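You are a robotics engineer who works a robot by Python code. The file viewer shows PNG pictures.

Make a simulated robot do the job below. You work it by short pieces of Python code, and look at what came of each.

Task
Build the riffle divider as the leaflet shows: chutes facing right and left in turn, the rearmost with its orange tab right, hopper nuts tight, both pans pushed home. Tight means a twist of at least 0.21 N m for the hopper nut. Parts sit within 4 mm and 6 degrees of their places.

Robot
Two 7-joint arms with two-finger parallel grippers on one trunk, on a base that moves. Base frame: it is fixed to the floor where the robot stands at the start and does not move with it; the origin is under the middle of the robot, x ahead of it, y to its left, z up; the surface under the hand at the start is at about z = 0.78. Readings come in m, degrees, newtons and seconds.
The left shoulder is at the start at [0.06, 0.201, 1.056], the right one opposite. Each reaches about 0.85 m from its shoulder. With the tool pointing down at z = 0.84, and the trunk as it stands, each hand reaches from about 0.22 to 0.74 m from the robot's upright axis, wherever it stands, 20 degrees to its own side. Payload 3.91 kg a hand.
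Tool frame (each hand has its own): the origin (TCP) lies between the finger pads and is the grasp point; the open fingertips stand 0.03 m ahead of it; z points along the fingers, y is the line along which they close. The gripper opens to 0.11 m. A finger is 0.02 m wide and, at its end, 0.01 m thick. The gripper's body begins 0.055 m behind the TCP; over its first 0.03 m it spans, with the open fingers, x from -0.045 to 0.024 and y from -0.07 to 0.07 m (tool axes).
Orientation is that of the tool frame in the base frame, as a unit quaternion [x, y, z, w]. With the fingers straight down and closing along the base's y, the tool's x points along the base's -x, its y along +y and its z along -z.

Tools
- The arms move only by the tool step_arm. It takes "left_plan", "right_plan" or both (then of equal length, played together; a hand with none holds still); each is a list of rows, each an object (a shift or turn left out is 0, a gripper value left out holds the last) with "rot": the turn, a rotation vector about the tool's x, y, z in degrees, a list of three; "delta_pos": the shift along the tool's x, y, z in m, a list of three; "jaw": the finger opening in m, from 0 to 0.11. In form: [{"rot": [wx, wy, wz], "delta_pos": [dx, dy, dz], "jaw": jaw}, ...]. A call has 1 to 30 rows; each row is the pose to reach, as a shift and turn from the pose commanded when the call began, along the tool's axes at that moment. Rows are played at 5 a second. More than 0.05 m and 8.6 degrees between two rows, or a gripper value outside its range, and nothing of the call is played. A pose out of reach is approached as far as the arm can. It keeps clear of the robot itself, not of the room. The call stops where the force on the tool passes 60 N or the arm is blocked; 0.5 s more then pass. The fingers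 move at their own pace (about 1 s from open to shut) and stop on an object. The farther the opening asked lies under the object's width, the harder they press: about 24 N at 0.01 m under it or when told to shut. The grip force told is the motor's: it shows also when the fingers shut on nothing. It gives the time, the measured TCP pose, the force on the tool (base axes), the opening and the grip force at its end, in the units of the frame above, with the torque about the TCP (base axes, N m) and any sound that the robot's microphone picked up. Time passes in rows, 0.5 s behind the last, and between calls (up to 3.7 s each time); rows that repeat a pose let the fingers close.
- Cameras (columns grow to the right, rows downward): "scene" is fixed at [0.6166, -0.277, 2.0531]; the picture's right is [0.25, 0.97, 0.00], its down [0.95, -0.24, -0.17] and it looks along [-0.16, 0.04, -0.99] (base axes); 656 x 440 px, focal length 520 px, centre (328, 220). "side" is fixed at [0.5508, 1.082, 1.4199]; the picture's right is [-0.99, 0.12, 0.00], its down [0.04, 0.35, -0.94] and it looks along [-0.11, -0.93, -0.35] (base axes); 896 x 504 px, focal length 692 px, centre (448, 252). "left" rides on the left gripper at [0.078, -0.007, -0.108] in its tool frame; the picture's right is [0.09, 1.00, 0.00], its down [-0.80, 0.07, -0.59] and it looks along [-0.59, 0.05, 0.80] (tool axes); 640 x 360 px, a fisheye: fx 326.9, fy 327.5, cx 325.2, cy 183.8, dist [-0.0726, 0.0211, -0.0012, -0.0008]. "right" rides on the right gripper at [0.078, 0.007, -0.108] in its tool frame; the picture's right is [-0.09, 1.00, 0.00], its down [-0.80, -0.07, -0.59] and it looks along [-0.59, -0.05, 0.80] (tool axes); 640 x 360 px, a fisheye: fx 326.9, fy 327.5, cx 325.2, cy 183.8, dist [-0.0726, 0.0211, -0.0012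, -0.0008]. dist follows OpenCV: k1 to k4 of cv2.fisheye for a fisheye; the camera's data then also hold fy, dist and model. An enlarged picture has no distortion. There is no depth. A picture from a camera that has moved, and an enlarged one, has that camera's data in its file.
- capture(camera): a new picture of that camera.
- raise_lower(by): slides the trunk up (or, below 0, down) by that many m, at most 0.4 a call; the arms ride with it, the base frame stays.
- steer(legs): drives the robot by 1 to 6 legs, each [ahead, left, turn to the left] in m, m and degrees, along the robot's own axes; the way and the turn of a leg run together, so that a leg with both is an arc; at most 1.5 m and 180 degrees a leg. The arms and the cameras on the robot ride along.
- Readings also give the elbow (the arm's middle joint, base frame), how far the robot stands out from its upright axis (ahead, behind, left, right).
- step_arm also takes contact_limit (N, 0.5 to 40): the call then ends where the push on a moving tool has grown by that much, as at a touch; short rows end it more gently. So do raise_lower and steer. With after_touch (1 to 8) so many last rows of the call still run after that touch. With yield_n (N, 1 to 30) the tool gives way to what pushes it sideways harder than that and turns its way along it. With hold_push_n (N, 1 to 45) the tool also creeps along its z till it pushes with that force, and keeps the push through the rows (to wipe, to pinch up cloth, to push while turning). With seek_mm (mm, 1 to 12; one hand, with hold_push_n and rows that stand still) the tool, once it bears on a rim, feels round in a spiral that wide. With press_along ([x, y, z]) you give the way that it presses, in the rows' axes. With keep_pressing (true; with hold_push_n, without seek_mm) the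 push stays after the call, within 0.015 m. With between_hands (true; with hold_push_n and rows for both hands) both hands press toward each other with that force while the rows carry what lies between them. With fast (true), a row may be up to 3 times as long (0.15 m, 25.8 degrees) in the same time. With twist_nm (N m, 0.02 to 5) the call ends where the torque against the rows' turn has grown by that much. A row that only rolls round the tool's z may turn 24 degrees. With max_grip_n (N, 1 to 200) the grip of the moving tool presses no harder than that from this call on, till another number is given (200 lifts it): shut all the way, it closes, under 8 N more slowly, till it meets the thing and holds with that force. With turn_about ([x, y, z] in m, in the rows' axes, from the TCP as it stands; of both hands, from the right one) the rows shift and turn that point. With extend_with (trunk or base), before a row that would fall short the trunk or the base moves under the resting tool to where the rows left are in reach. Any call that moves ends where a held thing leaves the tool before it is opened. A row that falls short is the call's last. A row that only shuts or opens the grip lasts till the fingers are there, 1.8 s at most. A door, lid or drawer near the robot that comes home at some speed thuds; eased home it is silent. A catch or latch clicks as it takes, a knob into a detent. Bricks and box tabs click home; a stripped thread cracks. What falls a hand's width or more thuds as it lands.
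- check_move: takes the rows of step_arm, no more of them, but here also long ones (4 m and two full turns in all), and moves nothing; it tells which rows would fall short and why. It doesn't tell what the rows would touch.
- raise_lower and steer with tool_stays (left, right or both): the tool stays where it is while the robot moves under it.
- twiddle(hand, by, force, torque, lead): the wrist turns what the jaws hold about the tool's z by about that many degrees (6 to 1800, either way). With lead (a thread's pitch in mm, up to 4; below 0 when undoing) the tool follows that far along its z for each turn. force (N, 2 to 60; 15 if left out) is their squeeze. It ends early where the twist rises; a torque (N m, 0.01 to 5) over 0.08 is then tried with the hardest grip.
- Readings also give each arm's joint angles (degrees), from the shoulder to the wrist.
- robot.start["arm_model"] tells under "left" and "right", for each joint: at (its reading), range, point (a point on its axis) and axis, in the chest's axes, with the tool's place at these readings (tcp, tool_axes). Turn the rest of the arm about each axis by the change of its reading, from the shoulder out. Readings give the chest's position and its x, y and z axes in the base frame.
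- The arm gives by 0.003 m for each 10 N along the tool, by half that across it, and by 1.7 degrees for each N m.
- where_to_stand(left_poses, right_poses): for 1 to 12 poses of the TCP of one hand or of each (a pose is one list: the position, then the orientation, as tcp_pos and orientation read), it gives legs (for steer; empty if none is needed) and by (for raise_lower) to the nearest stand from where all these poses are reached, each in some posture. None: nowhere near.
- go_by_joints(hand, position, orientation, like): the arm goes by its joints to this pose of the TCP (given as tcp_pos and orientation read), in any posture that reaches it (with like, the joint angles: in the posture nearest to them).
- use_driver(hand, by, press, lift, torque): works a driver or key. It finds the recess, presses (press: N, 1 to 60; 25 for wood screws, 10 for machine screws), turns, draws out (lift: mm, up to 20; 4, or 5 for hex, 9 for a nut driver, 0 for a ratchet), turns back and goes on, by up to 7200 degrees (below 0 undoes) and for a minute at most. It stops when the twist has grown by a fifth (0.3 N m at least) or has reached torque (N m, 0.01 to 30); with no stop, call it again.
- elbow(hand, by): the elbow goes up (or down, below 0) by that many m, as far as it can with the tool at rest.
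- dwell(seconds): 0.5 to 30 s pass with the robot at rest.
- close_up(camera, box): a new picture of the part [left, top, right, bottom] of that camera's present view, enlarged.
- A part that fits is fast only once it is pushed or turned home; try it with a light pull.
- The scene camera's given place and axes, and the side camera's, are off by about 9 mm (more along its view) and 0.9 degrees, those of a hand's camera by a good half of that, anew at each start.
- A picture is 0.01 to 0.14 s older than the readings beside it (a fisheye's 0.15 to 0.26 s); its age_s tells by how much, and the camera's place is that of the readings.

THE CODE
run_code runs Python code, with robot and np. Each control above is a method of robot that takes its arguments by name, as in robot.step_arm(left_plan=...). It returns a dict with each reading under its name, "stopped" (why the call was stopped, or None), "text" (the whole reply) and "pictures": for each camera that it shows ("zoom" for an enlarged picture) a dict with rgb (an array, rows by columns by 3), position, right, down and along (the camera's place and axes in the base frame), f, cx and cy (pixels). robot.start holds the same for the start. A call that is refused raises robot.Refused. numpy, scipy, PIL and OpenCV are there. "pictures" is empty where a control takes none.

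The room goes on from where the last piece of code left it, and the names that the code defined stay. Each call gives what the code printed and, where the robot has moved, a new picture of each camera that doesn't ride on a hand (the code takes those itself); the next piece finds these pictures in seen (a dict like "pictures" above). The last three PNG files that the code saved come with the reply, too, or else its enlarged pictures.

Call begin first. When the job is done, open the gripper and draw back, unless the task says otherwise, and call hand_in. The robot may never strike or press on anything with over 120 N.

Request:
begin()

```text
The code runs in /workdir/runs/start0.
time: 0.0
left_tcp_pos: [0.4394, -0.0722, 1.1149]
left_orientation: [0.001, 1.0, 0.001, 0.0]
left_wrist_force: [-0.4, -0.3, -0.6]
left_torque: [-0.02, 0.0, 0.0]
left_width: 0.1099
left_grip_force: 0.0
left_joint angles: [-46.3, 40.4, -6.6, 68.8, -10.8, 84.3, 43.1]
left_elbow: [0.2128, 0.1416, 1.3538]
right_tcp_pos: [0.311, -0.4322, 1.1584]
right_orientation: [0.0, 1.0, 0.001, 0.001]
right_wrist_force: [1.0, 1.1, 0.0]
right_torque: [0.02, 0.02, 0.02]
right_width: 0.1101
right_grip_force: 0.1
right_joint angles: [27.8, -6.5, 3.5, 90.5, -17.8, 87.6, -24.9]
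right_elbow: [0.0288, -0.2991, 1.3778]
trunk travel left (down, up): [-0.5, 0.09]
robot x, y, heading: [0.0004, -0.0017, -0.0]
stands out: [0.493, 0.287, 0.298, 0.502]
chest position: [0.0025, -0.001, 1.0549]
chest axes: [[1.0, 0.0, -0.0013], [0.0, 1.0, 0.0011], [0.0013, -0.0011, 1.0]]
at 0 s; pictures: scene, side
```

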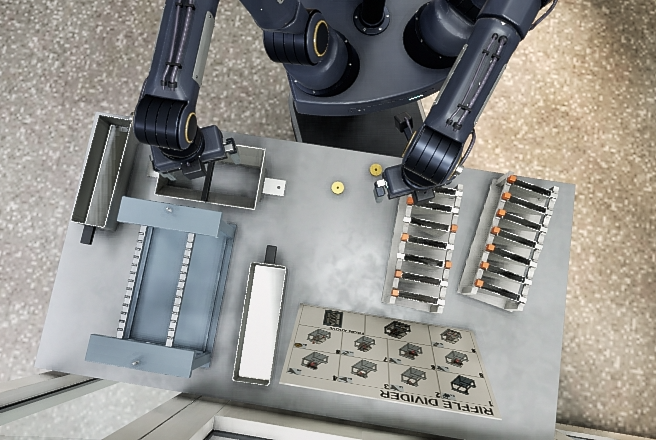

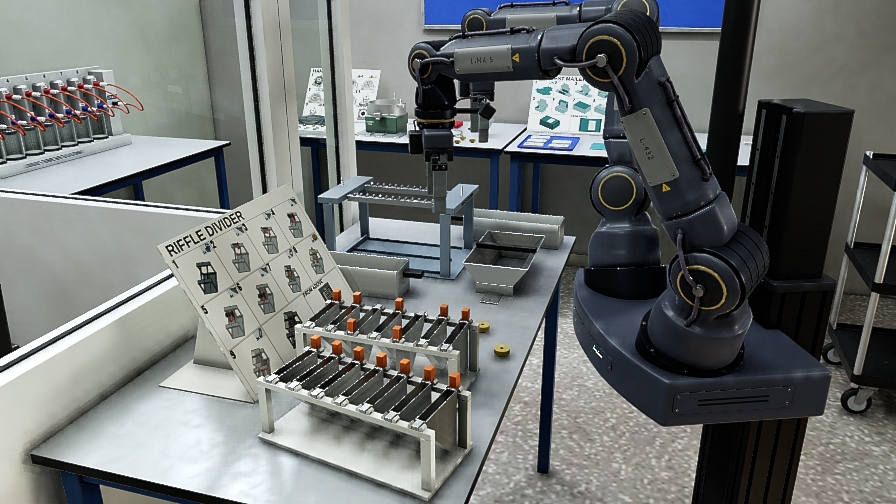

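```python
from PIL import Image
import cv2, json
print(robot.start.keys())
print(robot.start['arm_model'])
r=robot.close_up(camera='scene',box=[270,290,510,430])
Image.fromarray(np.rot90(r['pictures']['zoom']['rgb'],2)).save('a.png')
print(r['text'])
print({k:v for k,v in r['pictures']['zoom'].items() if k!='rgb'}, r['pictures']['zoom']['rgb'].shape)
r=robot.close_up(camera='side',box=[150,180,350,400])
Image.fromarray(r['pictures']['zoom']['rgb']).save('b.png')
r=robot.close_up(camera='scene',box=[60,100,300,400])
Image.fromarray(r['pictures']['zoom']['rgb']).save('c.png')
```

```text
dict_keys(['stopped', 'text', 'time', 'left_tcp_pos', 'left_orientation', 'left_wrist_force', 'left_torque', 'left_width', 'left_grip_force', 'left_joint angles', 'left_elbow', 'right_tcp_pos', 'right_orientation', 'right_wrist_force', 'right_torque', 'right_width', 'right_grip_force', 'right_joint angles', 'right_elbow', 'trunk travel left (down, up)', 'robot x, y, heading', 'stands out', 'chest position', 'chest axes', 'pictures', 'arm_model'])
{'left': {'at': [-46.26, 40.45, -6.63, 68.84, -10.84, 84.27, 43.06], 'range': [[-129.0, 129.0], [-84.0, 118.0], [-147.0, 147.0], [2.0, 152.0], [-164.0, 164.0], [-115.0, 115.0], [-172.0, 172.0]], 'point': [[0.0588, 0.1472, -0.151], [0.0586, 0.2026, 0.0001], [0.104, 0.1845, 0.0889], [0.2098, 0.1423, 0.2963], [0.2824, 0.0744, 0.2865], [0.4367, -0.0697, 0.2658], [0.4368, -0.0698, 0.1958]], 'axis': [[-0.0012, 0.3439, 0.939], [0.7228, 0.6492, -0.2368], [-0.4474, 0.1784, -0.8764], [0.6572, 0.7302, -0.1868], [-0.7272, 0.6795, 0.0977], [0.6828, 0.7306, 0.0003], [-0.0018, 0.0013, 1.0]], 'slides': [False, False, False, False, False, False, False], 'tcp': [0.4371, -0.07, 0.0608], 'tool_axes': [[-1.0, 0.0, -0.0018], [0.0, 1.0, -0.0013], [0.0018, -0.0013, -1.0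]]}, 'right': {'at': [27.77, -6.46, 3.46, 90.46, -17.82, 87.56, -24.86], 'range': [[-129.0, 129.0], [-84.0, 118.0], [-147.0, 147.0], [2.0, 152.0], [-164.0, 164.0], [-115.0, 115.0], [-172.0, 172.0]], 'point': [[0.0588, -0.1452, -0.1507], [0.0586, -0.2002, 0.0005], [0.0484, -0.2297, 0.097], [0.0245, -0.2984, 0.3222], [0.115, -0.3403, 0.3181], [0.3074, -0.4295, 0.3095], [0.3075, -0.4296, 0.2395]], 'axis': [[0.0012, 0.3419, -0.9398], [0.4655, 0.8315, 0.3031], [-0.1008, -0.2904, 0.9516], [0.4116, 0.8586, 0.3057], [0.9065, -0.4202, -0.0406], [0.4205, 0.9073, -0.0002], [0.0018, -0.001, -1.0]], 'slides': [False, False, False, False, False, False, False], 'tcp': [0.3077, -0.4297, 0.1045], 'tool_axes': [[-1.0, 0.0001, -0.0018], [0.0001, 1.0, -0.001], [0.0018, -0.001, -1.0]]}}
2.73 times; it has an f, cx and cy of its own
{'position': array([ 0.6166, -0.277 ,  2.0531]), 'right': array([0.2477, 0.9688, 0.    ]), 'down': array([ 0.955 , -0.2441, -0.1684]), 'along': array([-0.1631,  0.0417, -0.9857]), 'f': 1420.9, 'cx': 158.5, 'cy': -161.3, 'age_s': 0.024} (440, 656, 3)
at 0 s; pictures: a.png, b.png, c.png
```

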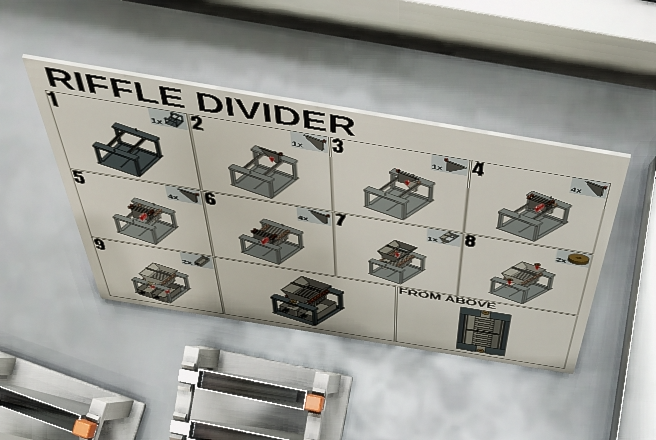

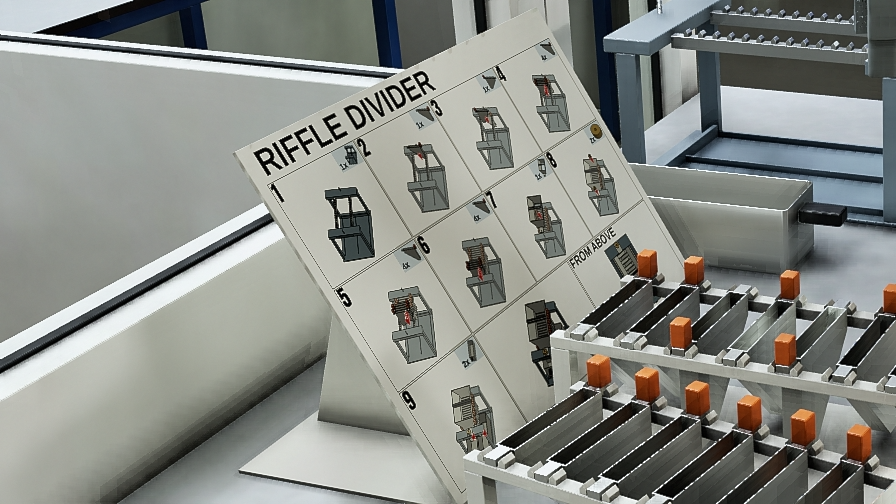

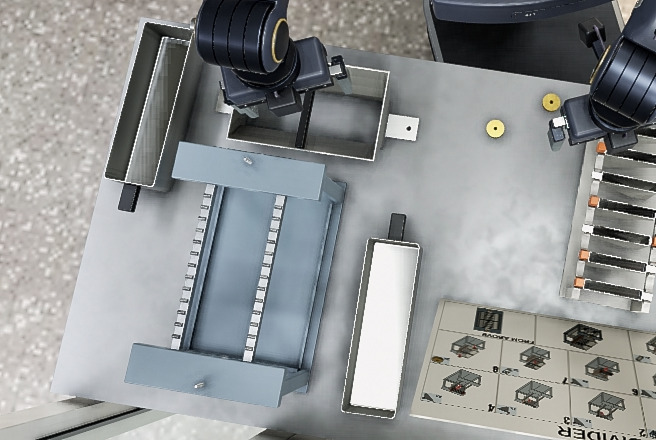

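```python
def zoom(cam,box,name=None,rot=0):
    r=robot.close_up(camera=cam,box=list(box))
    p=r['pictures']['zoom']
    if name: Image.fromarray(np.ascontiguousarray(np.rot90(p['rgb'],rot))).save(name)
    return p
def cap(cam,name=None):
    r=robot.capture(camera=cam)
    p=r['pictures'][cam]
    if name: Image.fromarray(p['rgb']).save(name)
    return p
a=zoom('scene',[385,335,495,409])['rgb']
b=zoom('scene',[285,325,395,399])['rgb']
c=zoom('scene',[385,300,495,374])['rgb']
d=zoom('scene',[285,295,395,369])['rgb']
im=np.vstack([np.hstack([np.rot90(a,2),np.rot90(b,2)]),np.hstack([np.rot90(c,2),np.rot90(d,2)])])
Image.fromarray(im).save('a.png')
cap('left','b.png');p=cap('right','c.png')
print({k:v for k,v in p.items() if k!='rgb'})
```

```text
{'position': array([ 0.2318, -0.4259,  1.2679]), 'right': array([ 8.800e-02,  9.961e-01, -2.000e-04]), 'down': array([ 0.8016, -0.0708,  0.5937]), 'along': array([ 0.5914, -0.0524, -0.8047]), 'f': 326.9, 'cx': 325.2, 'cy': 183.8, 'fy': 327.5, 'dist': array([-0.0726,  0.0211, -0.0012, -0.0008]), 'model': 'fisheye', 'age_s': 0.176}
at 0 s; pictures: a.png, b.png, c.png
```

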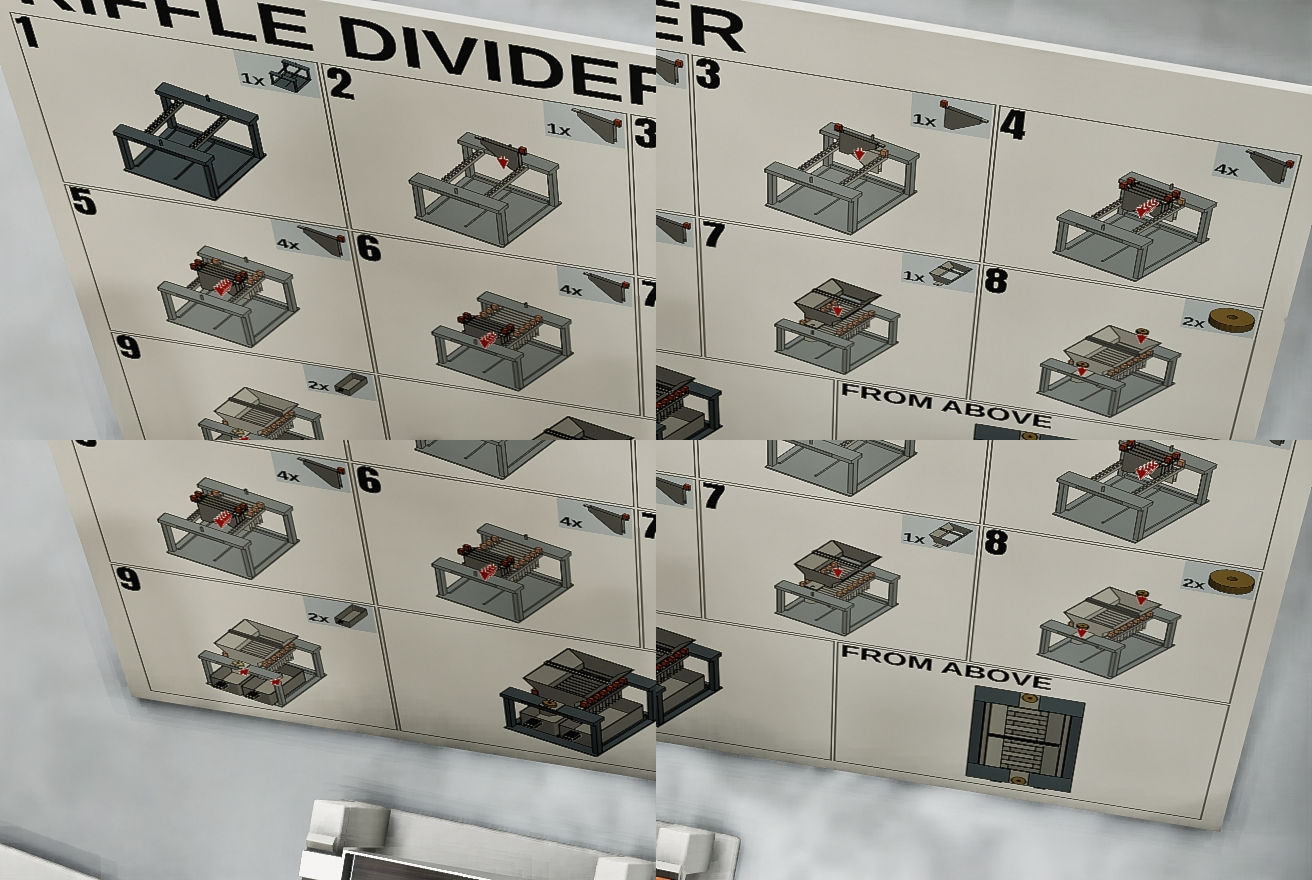

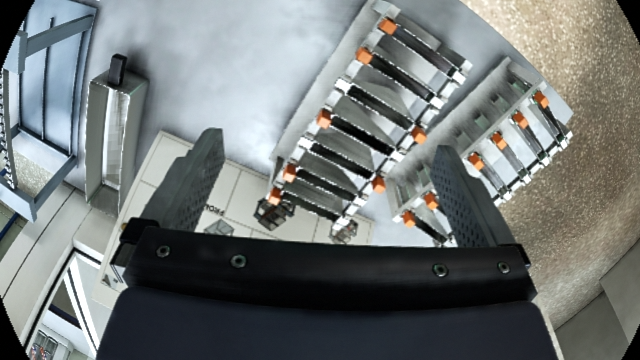

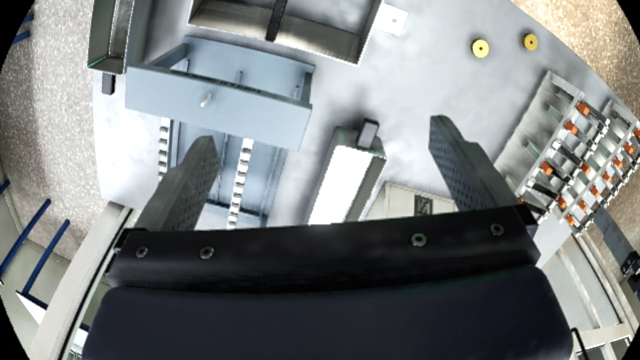

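```python
from scipy.spatial.transform import Rotation as R
np.set_printoptions(precision=4,suppress=True,linewidth=150)
def ray(p,u,v):
    if p.get('model')=='fisheye':
        K=np.array([[p['f'],0,p['cx']],[0,p['fy'],p['cy']],[0,0,1.]])
        xy=cv2.fisheye.undistortPoints(np.array([[[u,v]]],float),K,np.array(p['dist'],float))[0,0]
    else:
        xy=[(u-p['cx'])/p['f'],(v-p['cy'])/p.get('fy',p['f'])]
    d=xy[0]*np.array(p['right'])+xy[1]*np.array(p['down'])+np.array(p['along'])
    return np.array(p['position']),d/np.linalg.norm(d)
def onz(p,u,v,z):
    o,d=ray(p,u,v); return o+d*(z-o[2])/d[2]
def proj(p,X):
    X=np.atleast_2d(X)-np.array(p['position'])
    c=np.stack([X@np.array(p['right']),X@np.array(p['down']),X@np.array(p['along'])],1)
    if p.get('model')=='fisheye':
        r=np.hypot(c[:,0],c[:,1]); th=np.arctan2(r,c[:,2]); k=p['dist']
        td=th*(1+k[0]*th**2+k[1]*th**4+k[2]*th**6+k[3]*th**8)
        s=td/np.maximum(r,1e-9)
        return np.stack([p['f']*c[:,0]*s+p['cx'],p['fy']*c[:,1]*s+p['cy']],1)
    return np.stack([p['f']*c[:,0]/c[:,2]+p['cx'],p.get('fy',p['f'])*c[:,1]/c[:,2]+p['cy']],1)
def tri(obs):
    A=np.zeros((3,3));b=np.zeros(3);rs=[]
    for p,u,v in obs:
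        o,d=ray(p,u,v);M=np.eye(3)-np.outer(d,d);A+=M;b+=M@o;rs.append((o,M))
    X=np.linalg.solve(A,b)
    return X,[round(float(np.linalg.norm(M@(X-o))),4) for o,M in rs]
zs1=zoom('side',[300,160,580,318],'a.png')
zc1=zoom('scene',[70,180,260,390],'b.png')
zc2=zoom('scene',[370,160,580,320],'c.png')
for z in (zs1,zc1,zc2): print(z['f'],z['cx'],z['cy'],z['rgb'].shape)
```

```text
2208.6 473.5 293.5 (504, 896, 3)
1089.2 669.5 83.8 (440, 656, 3)
1429.5 -76.2 165.0 (440, 656, 3)
at 0 s; pictures: a.png, b.png, c.png
```

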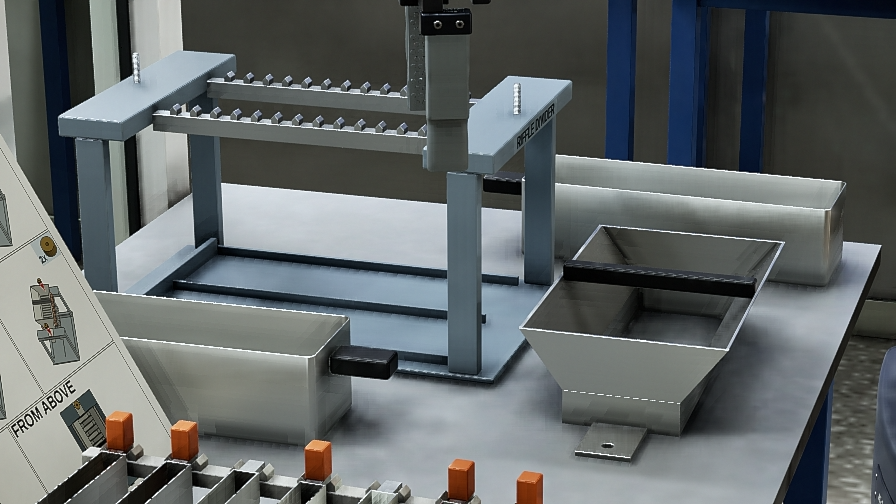

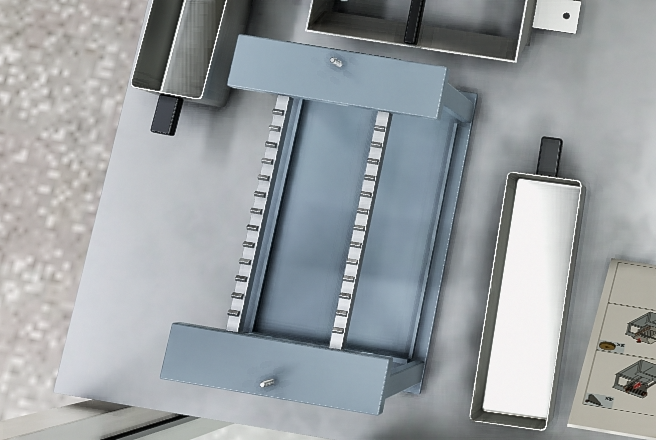

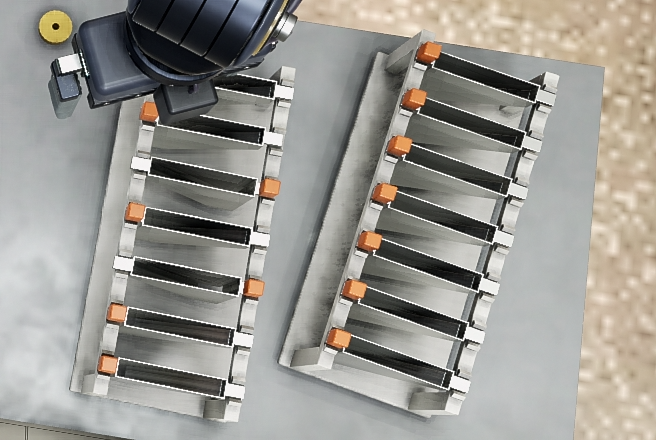

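```python
print('rear stud top',tri([(zs1,136,53),(zc1,262,385)]))
print('front stud top',tri([(zs1,517,86),(zc1,332,60)]))
print('rear bar far-left corner',tri([(zs1,59,118),(zc1,379,413)]))
print('front bar near-left',tri([(zs1,494,156),(zc1,446,67)]))
print('front bar near-right',tri([(zs1,572,81),(zc1,238,35)]))
print('rear bar far-right',tri([(zs1,184,51),(zc1,160,377)]))
print('base near-left',tri([(zs1,494,380),(zc1,477,92)]))
print('hopper hole',tri([(zs1,607,446),(zc1,566,16)]))
print('pan handle',tri([(zs1,393,356),(zc1,551,138)]))
S=robot.start['pictures']
for n,(u,v,z) in dict(nut1=(338,187,.79),nut2=(376,170,.79),tblNR=(95,113,.78),tblFR=(35,368,.78),tblNL=(575,184,.78),tblFL=(555,438,.78)).items():
    print(n,onz(S['scene'],u,v,z))
print('nut1',tri([(S['side'],483,324),(S['scene'],338,187)]))
print('nut2',tri([(S['side'],502,348),(S['scene'],376,170)]))
zs2=zoom('side',[250,280,490,415],'a.png')
zoom('side',[250,365,490,500],'b.png')
zoom('scene',[60,100,300,260],'c.png')
```

```text
rear stud top (array([ 0.6219, -0.6812,  0.979 ]), [0.0034, 0.0034])
front stud top (array([ 0.3274, -0.5548,  0.9753]), [0.003, 0.003])
rear bar far-left corner (array([ 0.6779, -0.5852,  0.9535]), [0.0018, 0.0018])
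front bar near-left (array([ 0.3581, -0.4486,  0.9522]), [0.0024, 0.0024])
front bar near-right (array([ 0.27  , -0.6498,  0.952 ]), [0.0042, 0.0042])
rear bar far-right (array([ 0.5874, -0.7864,  0.953 ]), [0.0058, 0.0058])
base near-left (array([ 0.3568, -0.4469,  0.7765]), [0.0015, 0.0015])
hopper hole (array([ 0.2921, -0.323 ,  0.774 ]), [0.0017, 0.0017])
pan handle (array([ 0.4394, -0.3702,  0.8307]), [0.0019, 0.0019])
nut1 [ 0.3329 -0.1788  0.79  ]
nut2 [ 0.3142 -0.0755  0.79  ]
tblNR [-0.0135 -0.7352  0.78  ]
tblFR [ 0.5787 -0.9838  0.78  ]
tblNL [0.4708 0.4013 0.78  ]
tblFL [1.0331 0.1598 0.78  ]
nut1 (array([ 0.3313, -0.1785,  0.7871]), [0.001, 0.001])
nut2 (array([ 0.312 , -0.0747,  0.7859]), [0.0013, 0.0013])
at 0 s; pictures: a.png, b.png, c.png
```

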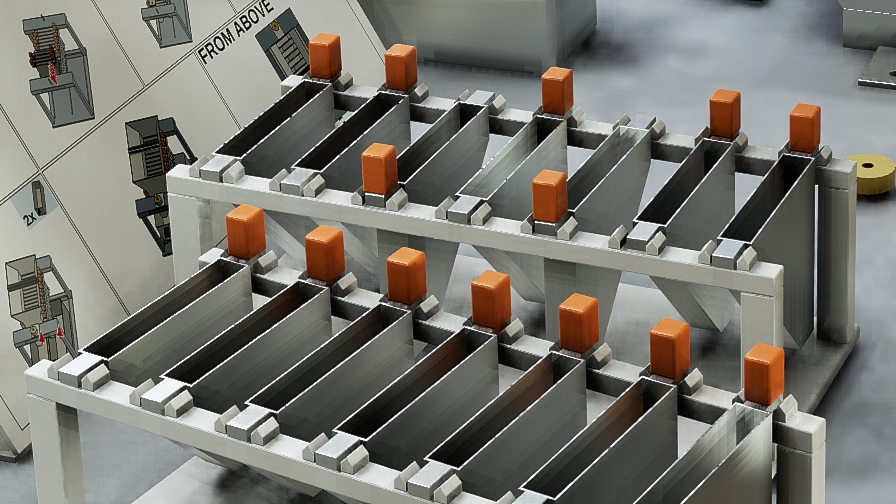

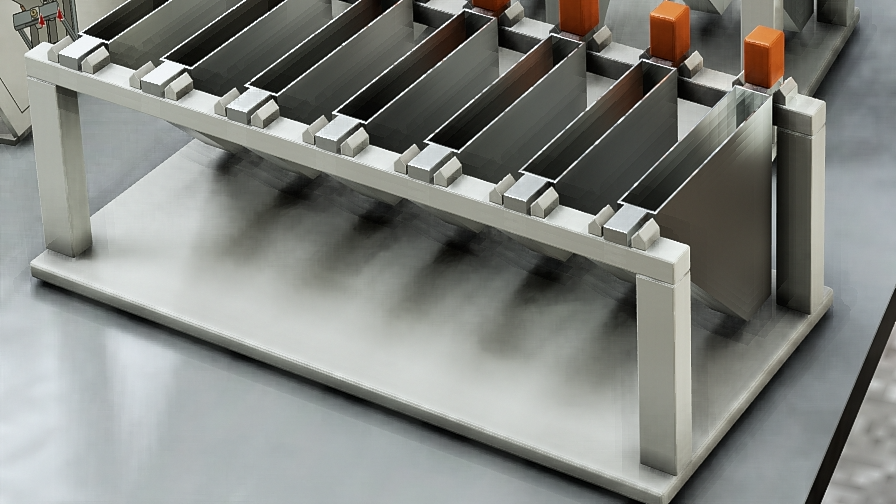

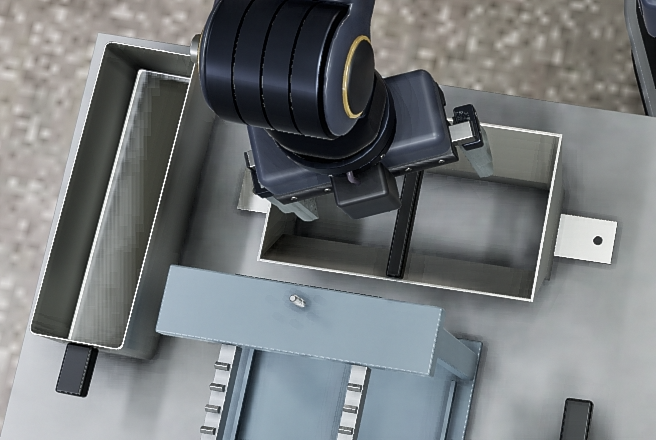

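```python
AM=robot.start['arm_model']
def fk(h,q,allp=False):
    m=AM[h];Rm=np.eye(3);t=np.zeros(3);pts=[];axs=[]
    for i in range(7):
        a=np.array(m['axis'][i]);a=a/np.linalg.norm(a);p=np.array(m['point'][i])
        pts.append(Rm@p+t);axs.append(Rm@a)
        Ri=R.from_rotvec(a*np.radians(q[i]-m['at'][i])).as_matrix()
        t=Rm@(p-Ri@p)+t;Rm=Rm@Ri
    P=Rm@np.array(m['tcp'])+t;O=Rm@np.array(m['tool_axes']).T
    return (P,O,np.array(pts),np.array(axs)) if allp else (P,O)
for h in AM:
    P,O,pts,ax=fk(h,AM[h]['at'],True)
    print(h,np.linalg.norm(pts[3]-pts[1]),np.linalg.norm(pts[5]-pts[3]),np.linalg.norm(P-pts[5]))
    best=max(np.linalg.norm(fk(h,[0,0,0,e,0,0,0],True)[2][5]-pts[1]) for e in range(2,40));print(best)
TH=np.radians(-23.2)
U=np.array([np.cos(TH),np.sin(TH),0]);V=np.array([-np.sin(TH),np.cos(TH),0]);Z=np.array([0,0,1.])
def toT(X): X=np.array(X);return np.stack([X@U,X@V,X@Z],-1)
def frT(u,v,z): return u*U+v*V+z*Z
tabsA_side=[(805,110),(724,96),(550,177),(557,73),(379,150),(401,50),(324,39)]
tabsB_side=[(764,351),(669,325),(579,300),(490,277),(406,254),(324,232),(245,211)]
tabsB_sc=[(430,52),(414,99),(400,145),(385,193),(370,241),(354,289),(339,338)]
tabsA_sc=[None,(149,112),(271,187),(134,212),(254,288),(117,313),(107,364)]
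for s,c in list(zip(tabsA_side,tabsA_sc))+list(zip(tabsB_side,tabsB_sc)):
    if c: X,e=tri([(zs2,*s),(zc2,*c)]);print(X,toT(X),e)
print('chest front top',onz(S['scene'],370,106,0.92),onz(S['scene'],300,100,0.92))
o,d=ray(S['side'],660,424);print('chest bottom',o+d*(0.25-o[1])/d[1])
o,d=ray(S['side'],580,355);print('chest bottom',o+d*(0.0-o[1])/d[1])
o,d=ray(S['side'],703,480);print('column',o+d*(0.08-o[1])/d[1])
zoom('scene',[270,0,490,160],'a.png');
```

```text
left 0.33798220367350706 0.31202221074788894 0.20500060975519072
0.6499040504441392
right 0.338078304539052 0.3120591450350398 0.20500031707292554
0.6500379123258347
[ 0.4275 -0.0372  0.8984] [0.4076 0.1342 0.8984] [0.0011, 0.0011]
[0.5135 0.0419 0.8999] [0.4555 0.2408 0.8999] [0.0001, 0.0001]
[ 0.5051 -0.0719  0.8991] [0.4926 0.1329 0.8991] [0.0006, 0.0006]
[0.5894 0.0049 0.8997] [0.5398 0.2367 0.8997] [0.0002, 0.0002]
[ 0.5807 -0.1076  0.8996] [0.5761 0.1299 0.8996] [0.0005, 0.0005]
[ 0.6186 -0.1262  0.8995] [0.6183 0.1277 0.8995] [0.0002, 0.0002]
[0.4376 0.2023 0.8995] [0.3225 0.3584 0.8995] [0.0, 0.0]
[0.4725 0.1775 0.8993] [0.3644 0.3492 0.8993] [0.0001, 0.0001]
[0.5068 0.1543 0.9   ] [0.405  0.3415 0.9   ] [0.0004, 0.0004]
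[0.542  0.1305 0.8998] [0.4467 0.3335 0.8998] [0.0006, 0.0006]
[0.5765 0.1069 0.9   ] [0.4878 0.3254 0.9   ] [0.0005, 0.0005]
[0.611  0.0828 0.8999] [0.5289 0.3168 0.8999] [0.001, 0.001]
[0.6456 0.0595 0.9   ] [0.57  0.309 0.9  ] [0.001, 0.001]
chest front top [ 0.1956 -0.0698  0.92  ] [ 0.1416 -0.2221  0.92  ]
chest bottom [0.1358 0.25   0.8219]
chest bottom [0.1811 0.     0.8036]
column [-0.0473  0.08    0.5687]
at 0 s; pictures: a.png
```

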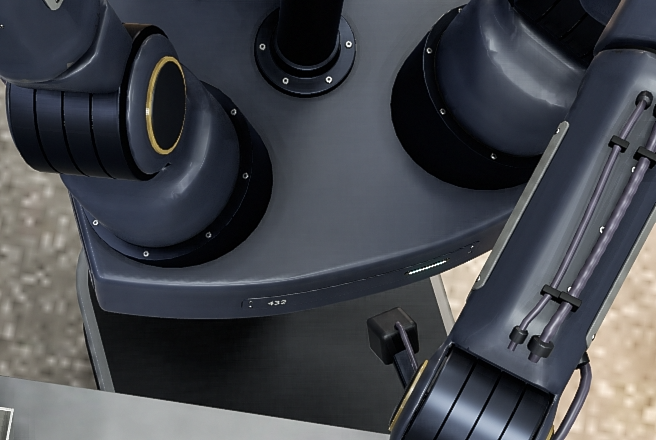

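```python
ST={'r':robot.start}
def upd(r,show=False):
    if 'right_tcp_pos' in r: ST['r']=r
    if r.get('stopped'): print('STOPPED:',r['stopped'])
    snd=[l for l in r['text'].split('\n') if any(w in l.lower() for w in ('sound','heard','thud','click','crack','short','microphone'))]
    if snd and not show: print('  >>',snd)
    if show: print(r['text'])
    return r
def pose(h):
    r=ST['r'];return np.array(r[h+'_tcp_pos']),R.from_quat(r[h+'_orientation']).as_matrix()
D0=np.diag([-1.,1,-1])
def Ryaw(y,pitch=0,roll=0):
    # yaw in base degrees; pitch about tool y, roll about tool x
    return R.from_euler('z',y,degrees=True).as_matrix()@D0@R.from_euler('YX',[pitch,roll],degrees=True).as_matrix()
def yawof(Rm): return np.degrees(np.arctan2(-Rm[0,1],Rm[1,1]))
def rows_to(P0,R0,P1,R1,dp=0.03,da=6.5,jaw=None,nmin=1,ease=True):
    rv=R.from_matrix(R0.T@R1).as_rotvec(degrees=True);d=R0.T@(np.array(P1)-P0)
    n=max(np.linalg.norm(d)/dp,np.linalg.norm(rv)/da)
    if ease and n>2:
        n=max(int(np.ceil(n))+2,nmin);w=np.ones(n);w[0]=w[-1]=0.3;w[1]=w[-2]=0.7;s=np.cumsum(w)/w.sum()
    else:
        n=max(int(np.ceil(n)),nmin,1);s=np.arange(1,n+1)/n
    rows=[]
    for t in s:
        row={'rot':(rv*t).tolist(),'delta_pos':(d*t).tolist()}
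        if jaw is not None: row['jaw']=float(jaw)
        rows.append(row)
    return rows
def step(h,rows,show=False,**kw):
    return upd(robot.step_arm(**{h+'_plan':rows},**kw),show)
def move(h,P1,R1=None,jaw=None,dp=0.03,da=6.5,hold=0,show=False,**kw):
    P0,R0=pose(h)
    if R1 is None: R1=R0
    P1=np.array(P1,float)
    rows=rows_to(P0,R0,P1,R1,dp,da,jaw)
    if len(rows)+hold>30:
        Rm=R0@R.from_rotvec(R.from_matrix(R0.T@R1).as_rotvec()/2).as_matrix()
        r=move(h,(P0+P1)/2,Rm,jaw,dp,da,0,show,**kw)
        if r.get('stopped'): return r
        return move(h,P1,R1,jaw,dp,da,hold,show,**kw)
    return step(h,rows+[rows[-1]]*hold,show,**kw)
def rep(h):
    r=ST['r'];P,Rm=pose(h)
    print(h,'T',toT(P),'yaw %.2f'%yawof(Rm),'z',toT(Rm[:,2]),'F',toT(r[h+'_wrist_force']).round(1),'M',toT(r[h+'_torque']).round(2),'w',r[h+'_width'],'g',r[h+'_grip_force'],'q',r[h+'_joint angles'],'chest z',r['chest position'][2])
zc3=zoom('scene',[60,100,300,260])
for s,c in [((728,349),(561,134)),((520,329),(532,300)),((601,226),(258,260)),((846,183),(98,42))]:
    X,e=tri([(zs1,*s),(zc3,*c)]);print(toT(X),e)
r=upd(robot.raise_lower(by=0.08),True)
P,Rm=pose('left')
r=move('left',[0.38,0.3,1.22],Ryaw(30));rep('left')
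r=move('left',[0.12,0.52,1.2],Ryaw(70));rep('left')
print(robot.capture(camera='right').keys())
```

```text
[ 0.3194 -0.2214  0.8412] [0.0019, 0.0019]
[ 0.4708 -0.2204  0.8401] [0.0018, 0.0018]
[ 0.4706 -0.4644  0.8389] [0.0036, 0.0036]
[ 0.2948 -0.6508  0.8346] [0.0039, 0.0039]
time: 1.5
left_tcp_pos: [0.4404, -0.0715, 1.1943]
left_orientation: [0.001, 1.0, 0.001, -0.001]
left_wrist_force: [1.1, 0.3, 0.3]
left_torque: [-0.01, -0.01, -0.01]
left_width: 0.1099
left_grip_force: 0.1
left_joint angles: [-46.2, 40.4, -6.5, 69.0, -10.9, 84.2, 43.1]
left_elbow: [0.2123, 0.1431, 1.4311]
right_tcp_pos: [0.3099, -0.4338, 1.2378]
right_orientation: [0.0, 1.0, 0.001, 0.0]
right_wrist_force: [0.1, 0.1, -0.5]
right_torque: [-0.01, 0.02, 0.02]
right_width: 0.1101
right_grip_force: 0.1
right_joint angles: [28.2, -6.4, 3.7, 90.5, -17.7, 87.5, -25.0]
right_elbow: [0.0293, -0.3004, 1.4571]
trunk travel left (down, up): [-0.58, 0.01]
robot x, y, heading: [0.0004, -0.0017, -0.0]
stands out: [0.493, 0.287, 0.298, 0.503]
chest position: [0.0019, -0.0013, 1.136]
chest axes: [[1.0, 0.0, -0.0014], [0.0, 1.0, 0.0012], [0.0014, -0.0012, 1.0]]
left T [0.2294 0.4246 1.2209] yaw 30.13 z [ 0.0059  0.0021 -1.    ] F [-0.3  0.1 -0.1] M [-0.    0.03  0.  ] w 0.1099 g 0.0 q [-24.6, 0.9, -23.9, 94.8, -19.6, 84.6, 32.8] chest z 1.1354
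left T [-0.0952  0.5257  1.2009] yaw 69.80 z [-0.0055 -0.0013 -1.    ] F [-0.  -0.2  0.2] M [-0.03 -0.02  0.  ] w 0.1099 g 0.0 q [-8.3, -32.8, -43.8, 99.1, -39.1, 92.4, 30.7] chest z 1.1358
dict_keys(['stopped', 'text', 'taken', 'pictures'])
at 10 s; pictures: scene, side, 018_zoom.png
```

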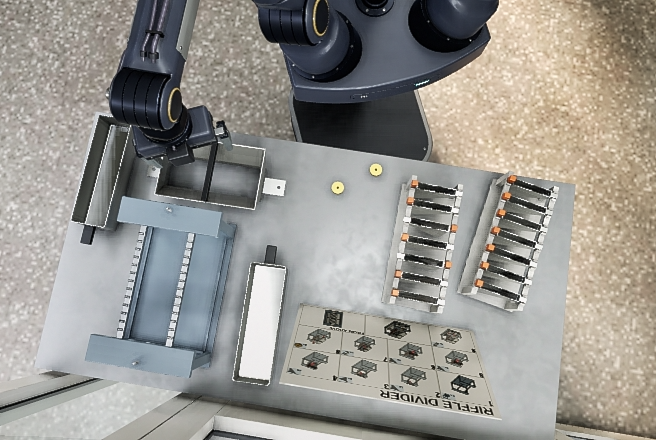

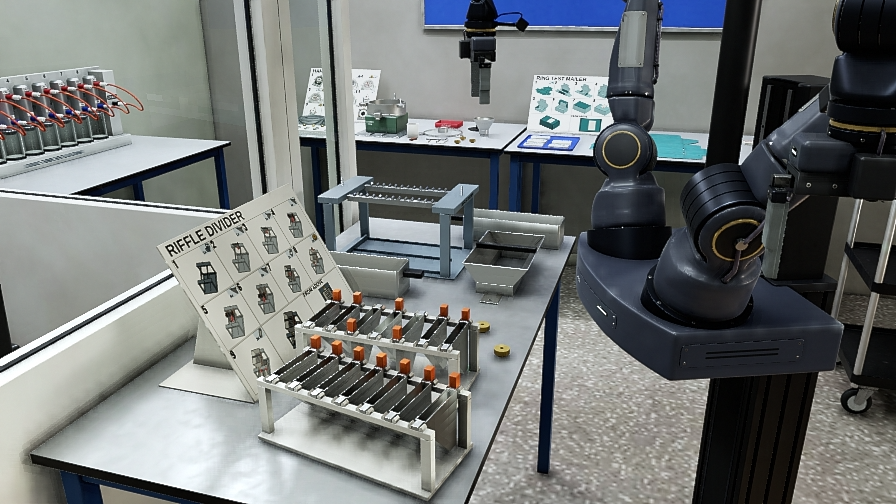

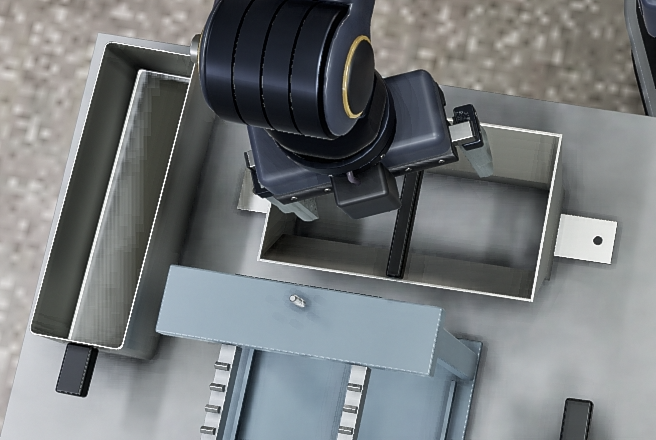

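```python
r=upd(robot.steer(legs=[[0.087,-0.0755,0]]),True)
YAW=np.degrees(TH)
def q_of(Rm): return R.from_matrix(Rm).as_quat().tolist()
poses=[list(frT(*p))+q_of(Ryaw(YAW+y)) for p,y in [((0.795,-0.435,1.08),0),((0.57,0.309,1.02),-11),((0.57,0.309,0.91),169),((0.32,0.358,0.91),-11),((0.32,0.358,1.05),169),((0.36,0.135,0.91),0)]]
print(robot.where_to_stand(right_poses=poses)['text'])
```

```text
time: 11.2
left_tcp_pos: [0.2071, 0.4454, 1.2001]
left_orientation: [-0.572, 0.82, 0.003, -0.002]
left_wrist_force: [-0.2, 0.8, 0.7]
left_torque: [-0.01, -0.01, -0.01]
left_width: 0.1099
left_grip_force: 0.1
left_joint angles: [-8.2, -32.9, -43.8, 99.3, -39.1, 92.3, 30.8]
left_elbow: [-0.0299, 0.2482, 1.3944]
right_tcp_pos: [0.3974, -0.5076, 1.2386]
right_orientation: [0.0, 1.0, 0.001, 0.0]
right_wrist_force: [-0.1, -0.4, 0.1]
right_torque: [0.02, 0.02, 0.01]
right_width: 0.1101
right_grip_force: 0.1
right_joint angles: [28.1, -6.3, 3.8, 90.3, -17.8, 87.6, -24.9]
right_elbow: [0.1151, -0.3743, 1.4561]
trunk travel left (down, up): [-0.58, 0.01]
robot x, y, heading: [0.0864, -0.0761, 0.1]
stands out: [0.36, 0.287, 0.572, 0.501]
chest position: [0.0871, -0.0757, 1.1366]
chest axes: [[1.0, 0.0, -0.0004], [0.0, 1.0, 0.0001], [0.0004, -0.0001, 1.0]]
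legs: [[0.075, -0.075, 0.0], [0.0, 0.0, 30.0]]
by: 0.0
at 11 s; pictures: scene, side
```

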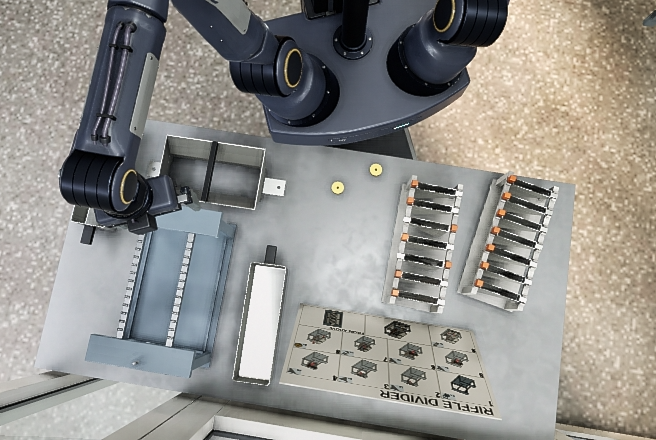

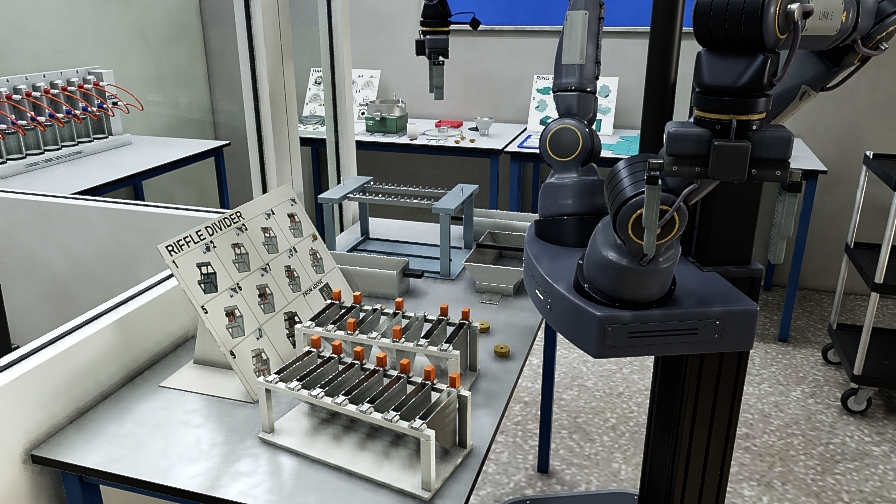

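```python
def chk(h,wps):
    P0,R0=pose(h);rows=[]
    for P1,R1 in wps:
        rows.append({'rot':R.from_matrix(R0.T@R1).as_rotvec(degrees=True).tolist(),'delta_pos':(R0.T@(np.array(P1)-P0)).tolist()})
    return robot.check_move(**{h+'_plan':rows})['text']
for p,y in [((0.795,-0.435,1.08),0),((0.57,0.309,1.02),-11),((0.57,0.309,0.91),169),((0.32,0.358,0.91),-11),((0.32,0.358,1.05),169),((0.36,0.135,0.91),0),((0.36,0.135,0.91),178),((0.54,0.237,0.91),0)]:
    print(p,y,chk('right',[(frT(0.55,-0.1,1.1),Ryaw(YAW+y/2)),(frT(p[0],p[1],1.1),Ryaw(YAW+y)),(frT(*p),Ryaw(YAW+y))]))
```

```text
(0.795, -0.435, 1.08) 0 every row is in reach
(0.57, 0.309, 1.02) -11 every row is in reach
(0.57, 0.309, 0.91) 169 every row is in reach
(0.32, 0.358, 0.91) -11 every row is in reach
(0.32, 0.358, 1.05) 169 every row is in reach
(0.36, 0.135, 0.91) 0 every row is in reach
(0.36, 0.135, 0.91) 178 every row is in reach
(0.54, 0.237, 0.91) 0 every row is in reach
at 11 s; pictures: scene, side
```

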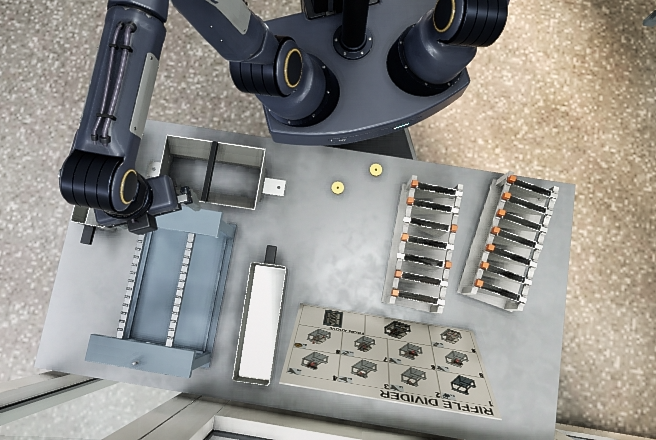

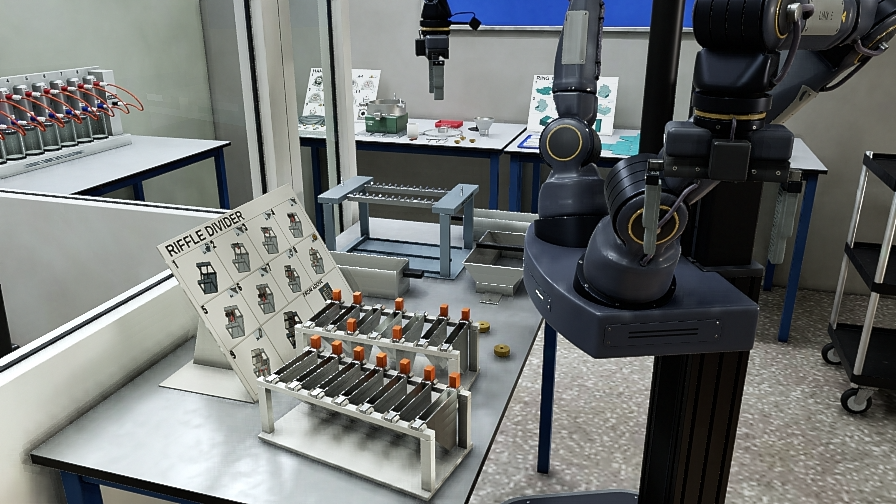

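```python
CMD={h:pose(h) for h in ('left','right')}
LOG=[]
def resid(h):
    P,Rm=pose(h);Pc,Rc=CMD[h]
    return toT(P-Pc)*1000, toT(R.from_matrix(Rm@Rc.T).as_rotvec(degrees=True))
def step(h,rows,show=False,**kw):
    P0,R0=CMD[h]
    r=upd(robot.step_arm(**{h+'_plan':rows},**kw),show)
    last=rows[-1]
    if r.get('stopped') or any(k in kw for k in ('hold_push_n','yield_n')):
        CMD[h]=pose(h)
    else:
        CMD[h]=(P0+R0@np.array(last.get('delta_pos',[0,0,0])),R0@R.from_rotvec(last.get('rot',[0,0,0]),degrees=True).as_matrix())
        LOG.append((h,CMD[h][0].copy(),*resid(h)))
    return r
def move(h,P1,R1=None,jaw=None,dp=0.03,da=6.5,hold=0,show=False,**kw):
    P0,R0=CMD[h]
    if R1 is None: R1=R0
    P1=np.array(P1,float)
    rows=rows_to(P0,R0,P1,R1,dp,da,jaw)
    if len(rows)+hold>30:
        Rm=R0@R.from_rotvec(R.from_matrix(R0.T@R1).as_rotvec()/2).as_matrix()
        r=move(h,(P0+P1)/2,Rm,jaw,dp,da,0,show,**kw)
        if r.get('stopped'): return r
        return move(h,P1,R1,jaw,dp,da,hold,show,**kw)
    return step(h,rows+[rows[-1]]*hold,show,**kw)
def mT(u,v,z,yaw=0,pitch=0,roll=0,h='right',**kw):
    return move(h,frT(u,v,z),Ryaw(YAW+yaw,pitch,roll),**kw)
def shot(h='right',name=None):
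    p=cap(h,name);p['meas']=pose(h);p['cmd']=CMD[h];return p
CAL=[]
def res(h='right'):
    a,b=resid(h);print('res mm',a.round(1),'deg',b.round(2),'F',toT(ST['r'][h+'_wrist_force']).round(1),'w',ST['r'][h+'_width'],'g',ST['r'][h+'_grip_force'])
mT(0.66,-0.38,1.06,hold=3);res();rep('right');CAL.append(shot(name='a.png'))
for i in range(4):
    upd(robot.dwell(seconds=0.5));res()
for i in range(4):
    step('right',[{'delta_pos':[0,0,0]}]*2);res()
z=zoom('right',[200,30,450,230],'b.png');print({k:v for k,v in z.items() if k!='rgb'},z['rgb'].shape)
print(CAL[0]['position'],CAL[0]['right'],CAL[0]['down'],CAL[0]['along'])
```

```text
res mm [-0.8  2.1 -0.5] deg [0.07 0.25 0.24] F [-0.5 -0.6  1.1] w 0.1101 g 0.1
right T [ 0.6592 -0.3779  1.0595] yaw -22.96 z [-0.0043  0.0011 -1.    ] F [-0.5 -0.6  1.1] M [-0.04  0.02  0.01] w 0.1101 g 0.1 q [36.5, 18.8, -5.6, 87.0, -14.9, 61.8, -12.9] chest z 1.1366
res mm [-0.9  2.2 -0.4] deg [0.07 0.25 0.24] F [-0.3 -0.2  0.4] w 0.1101 g 0.0
res mm [-0.9  2.2 -0.4] deg [0.07 0.25 0.24] F [-0.2  0.2 -0.1] w 0.1101 g 0.0
res mm [-0.9  2.2 -0.4] deg [0.07 0.25 0.24] F [0.3 0.5 0.2] w 0.1101 g 0.1
res mm [-0.9  2.2 -0.4] deg [0.07 0.25 0.24] F [-0.1  1.3 -0.2] w 0.1101 g 0.0
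res mm [-0.9  2.2 -0.4] deg [0.07 0.25 0.24] F [0.6 0.5 0.4] w 0.1101 g 0.1
res mm [-0.9  2.2 -0.4] deg [0.07 0.25 0.24] F [-0.8  1.6 -0.3] w 0.1101 g 0.1
res mm [-0.9  2.2 -0.4] deg [0.07 0.25 0.24] F [-0.1 -0.   0.1] w 0.1101 g 0.0
res mm [-0.9  2.2 -0.4] deg [0.07 0.25 0.24] F [-0.8  0.4 -0.2] w 0.1101 g 0.0
{'position': array([ 0.3876, -0.5715,  1.1686]), 'right': array([0.4711, 0.8821, 0.0011]), 'down': array([ 0.7112, -0.3806,  0.5911]), 'along': array([ 0.5218, -0.2776, -0.8067]), 'f': 708.5, 'cx': 320.4, 'cy': 462.8, 'age_s': 0.179} (640, 640, 3)
[ 0.3876 -0.5716  1.1685] [0.4714 0.8819 0.0011] [ 0.7111 -0.3808  0.591 ] [ 0.5216 -0.2778 -0.8067]
at 18 s; pictures: scene, side, a.png, b.png
```

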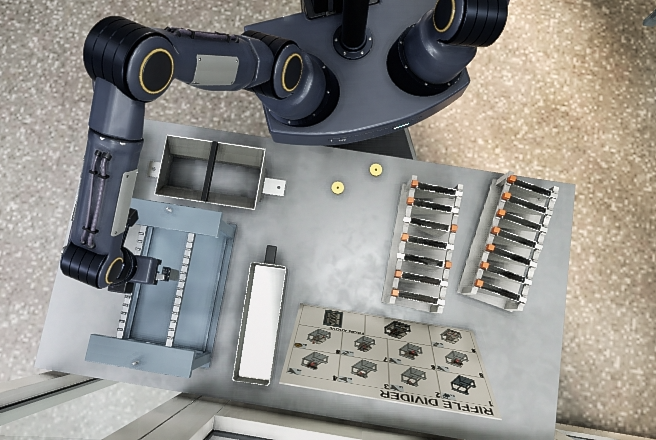

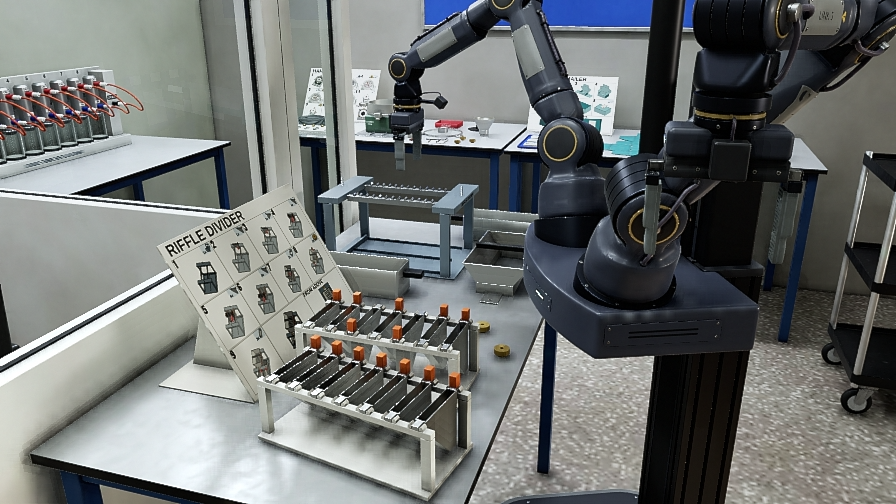

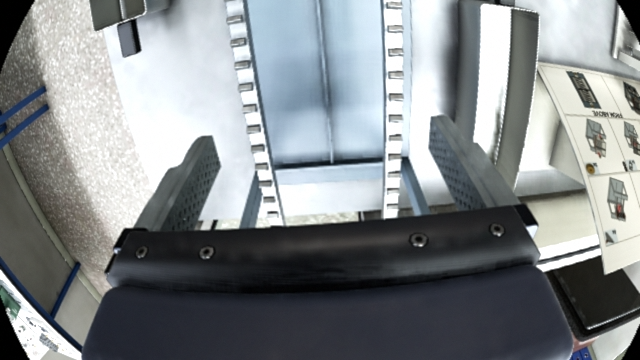

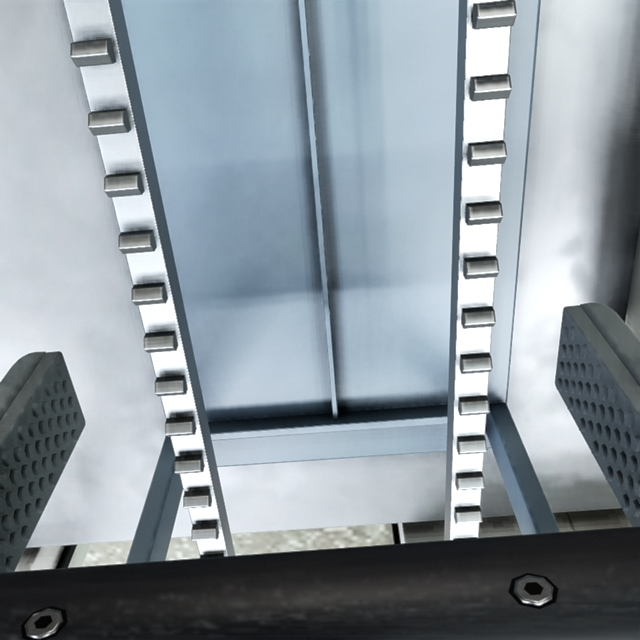

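```python
def view(h='right',boxes=([150,0,330,180],[310,0,490,180],[150,100,330,280],[310,100,490,280])):
    p=shot(h);p['zooms']=[]
    for b in boxes:
        z=zoom(h,b);z['meas']=p['meas'];z['cmd']=p['cmd'];p['zooms'].append(z)
    return p
FV=[]
for a in [(0.56,-0.38,1.06,0),(0.66,-0.38,1.02,0),(0.76,-0.38,1.03,0),(0.70,-0.38,1.05,90),(0.60,-0.38,1.05,90)]:
    mT(*a,hold=3);res();FV.append(view())
mT(0.55,-0.15,1.1,45);res()
mT(0.47,0.2,1.04,0,hold=3);res();rep('right');RV=[view()]
def sheet(ims,cols,name,scale=1):
    hh=max(i.shape[0] for i in ims);ww=max(i.shape[1] for i in ims)
    rws=(len(ims)+cols-1)//cols;o=np.zeros((rws*hh,cols*ww,3),np.uint8)
    for k,i in enumerate(ims): o[k//cols*hh:k//cols*hh+i.shape[0],k%cols*ww:k%cols*ww+i.shape[1]]=i
    if scale!=1:o=cv2.resize(o,None,fx=scale,fy=scale,interpolation=cv2.INTER_AREA)
    Image.fromarray(o).save(name)
sheet([p['rgb'] for p in FV+RV],2,'a.png')
sheet([z['rgb'] for z in RV[0]['zooms']],2,'b.png')
sheet([z['rgb'] for z in FV[3]['zooms']],2,'c.png')
```

```text
res mm [-0.7  0.6 -1.4] deg [-0.05  0.22  0.02] F [-0.5  0.9  0.5] w 0.1101 g 0.1
res mm [-0.9  1.5 -0.6] deg [-0.05  0.22  0.02] F [-0.4 -0.1  0.5] w 0.1101 g 0.1
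res mm [-0.5  0.8  0. ] deg [-0.16  0.2   0.24] F [0.4 0.3 0.9] w 0.1101 g 0.0
res mm [-1.   0.5  2. ] deg [-0.13  0.22  0.04] F [-0.1 -0.   0.4] w 0.1101 g 0.0
res mm [0.1 0.4 1.5] deg [-0.19  0.13 -0.06] F [-0.7  0.  -0.5] w 0.1101 g 0.0
res mm [-0.8  1.3  2.1] deg [ 0.22 -0.13  0.21] F [-0.2 -0.4  0.7] w 0.1101 g 0.1
res mm [-1.7  1.3 -0.7] deg [ 0.02 -0.11  0.24] F [-0.5 -0.4 -0.2] w 0.1101 g 0.2
right T [0.4683 0.2013 1.0393] yaw -22.96 z [ 0.002   0.0004 -1.    ] F [-0.5 -0.4 -0.2] M [-0.01  0.03  0.01] w 0.1101 g 0.2 q [-24.3, 49.2, 22.9, 88.1, -35.8, 64.7, 86.2] chest z 1.1345
at 37 s; pictures: scene, side, a.png, b.png, c.png
```

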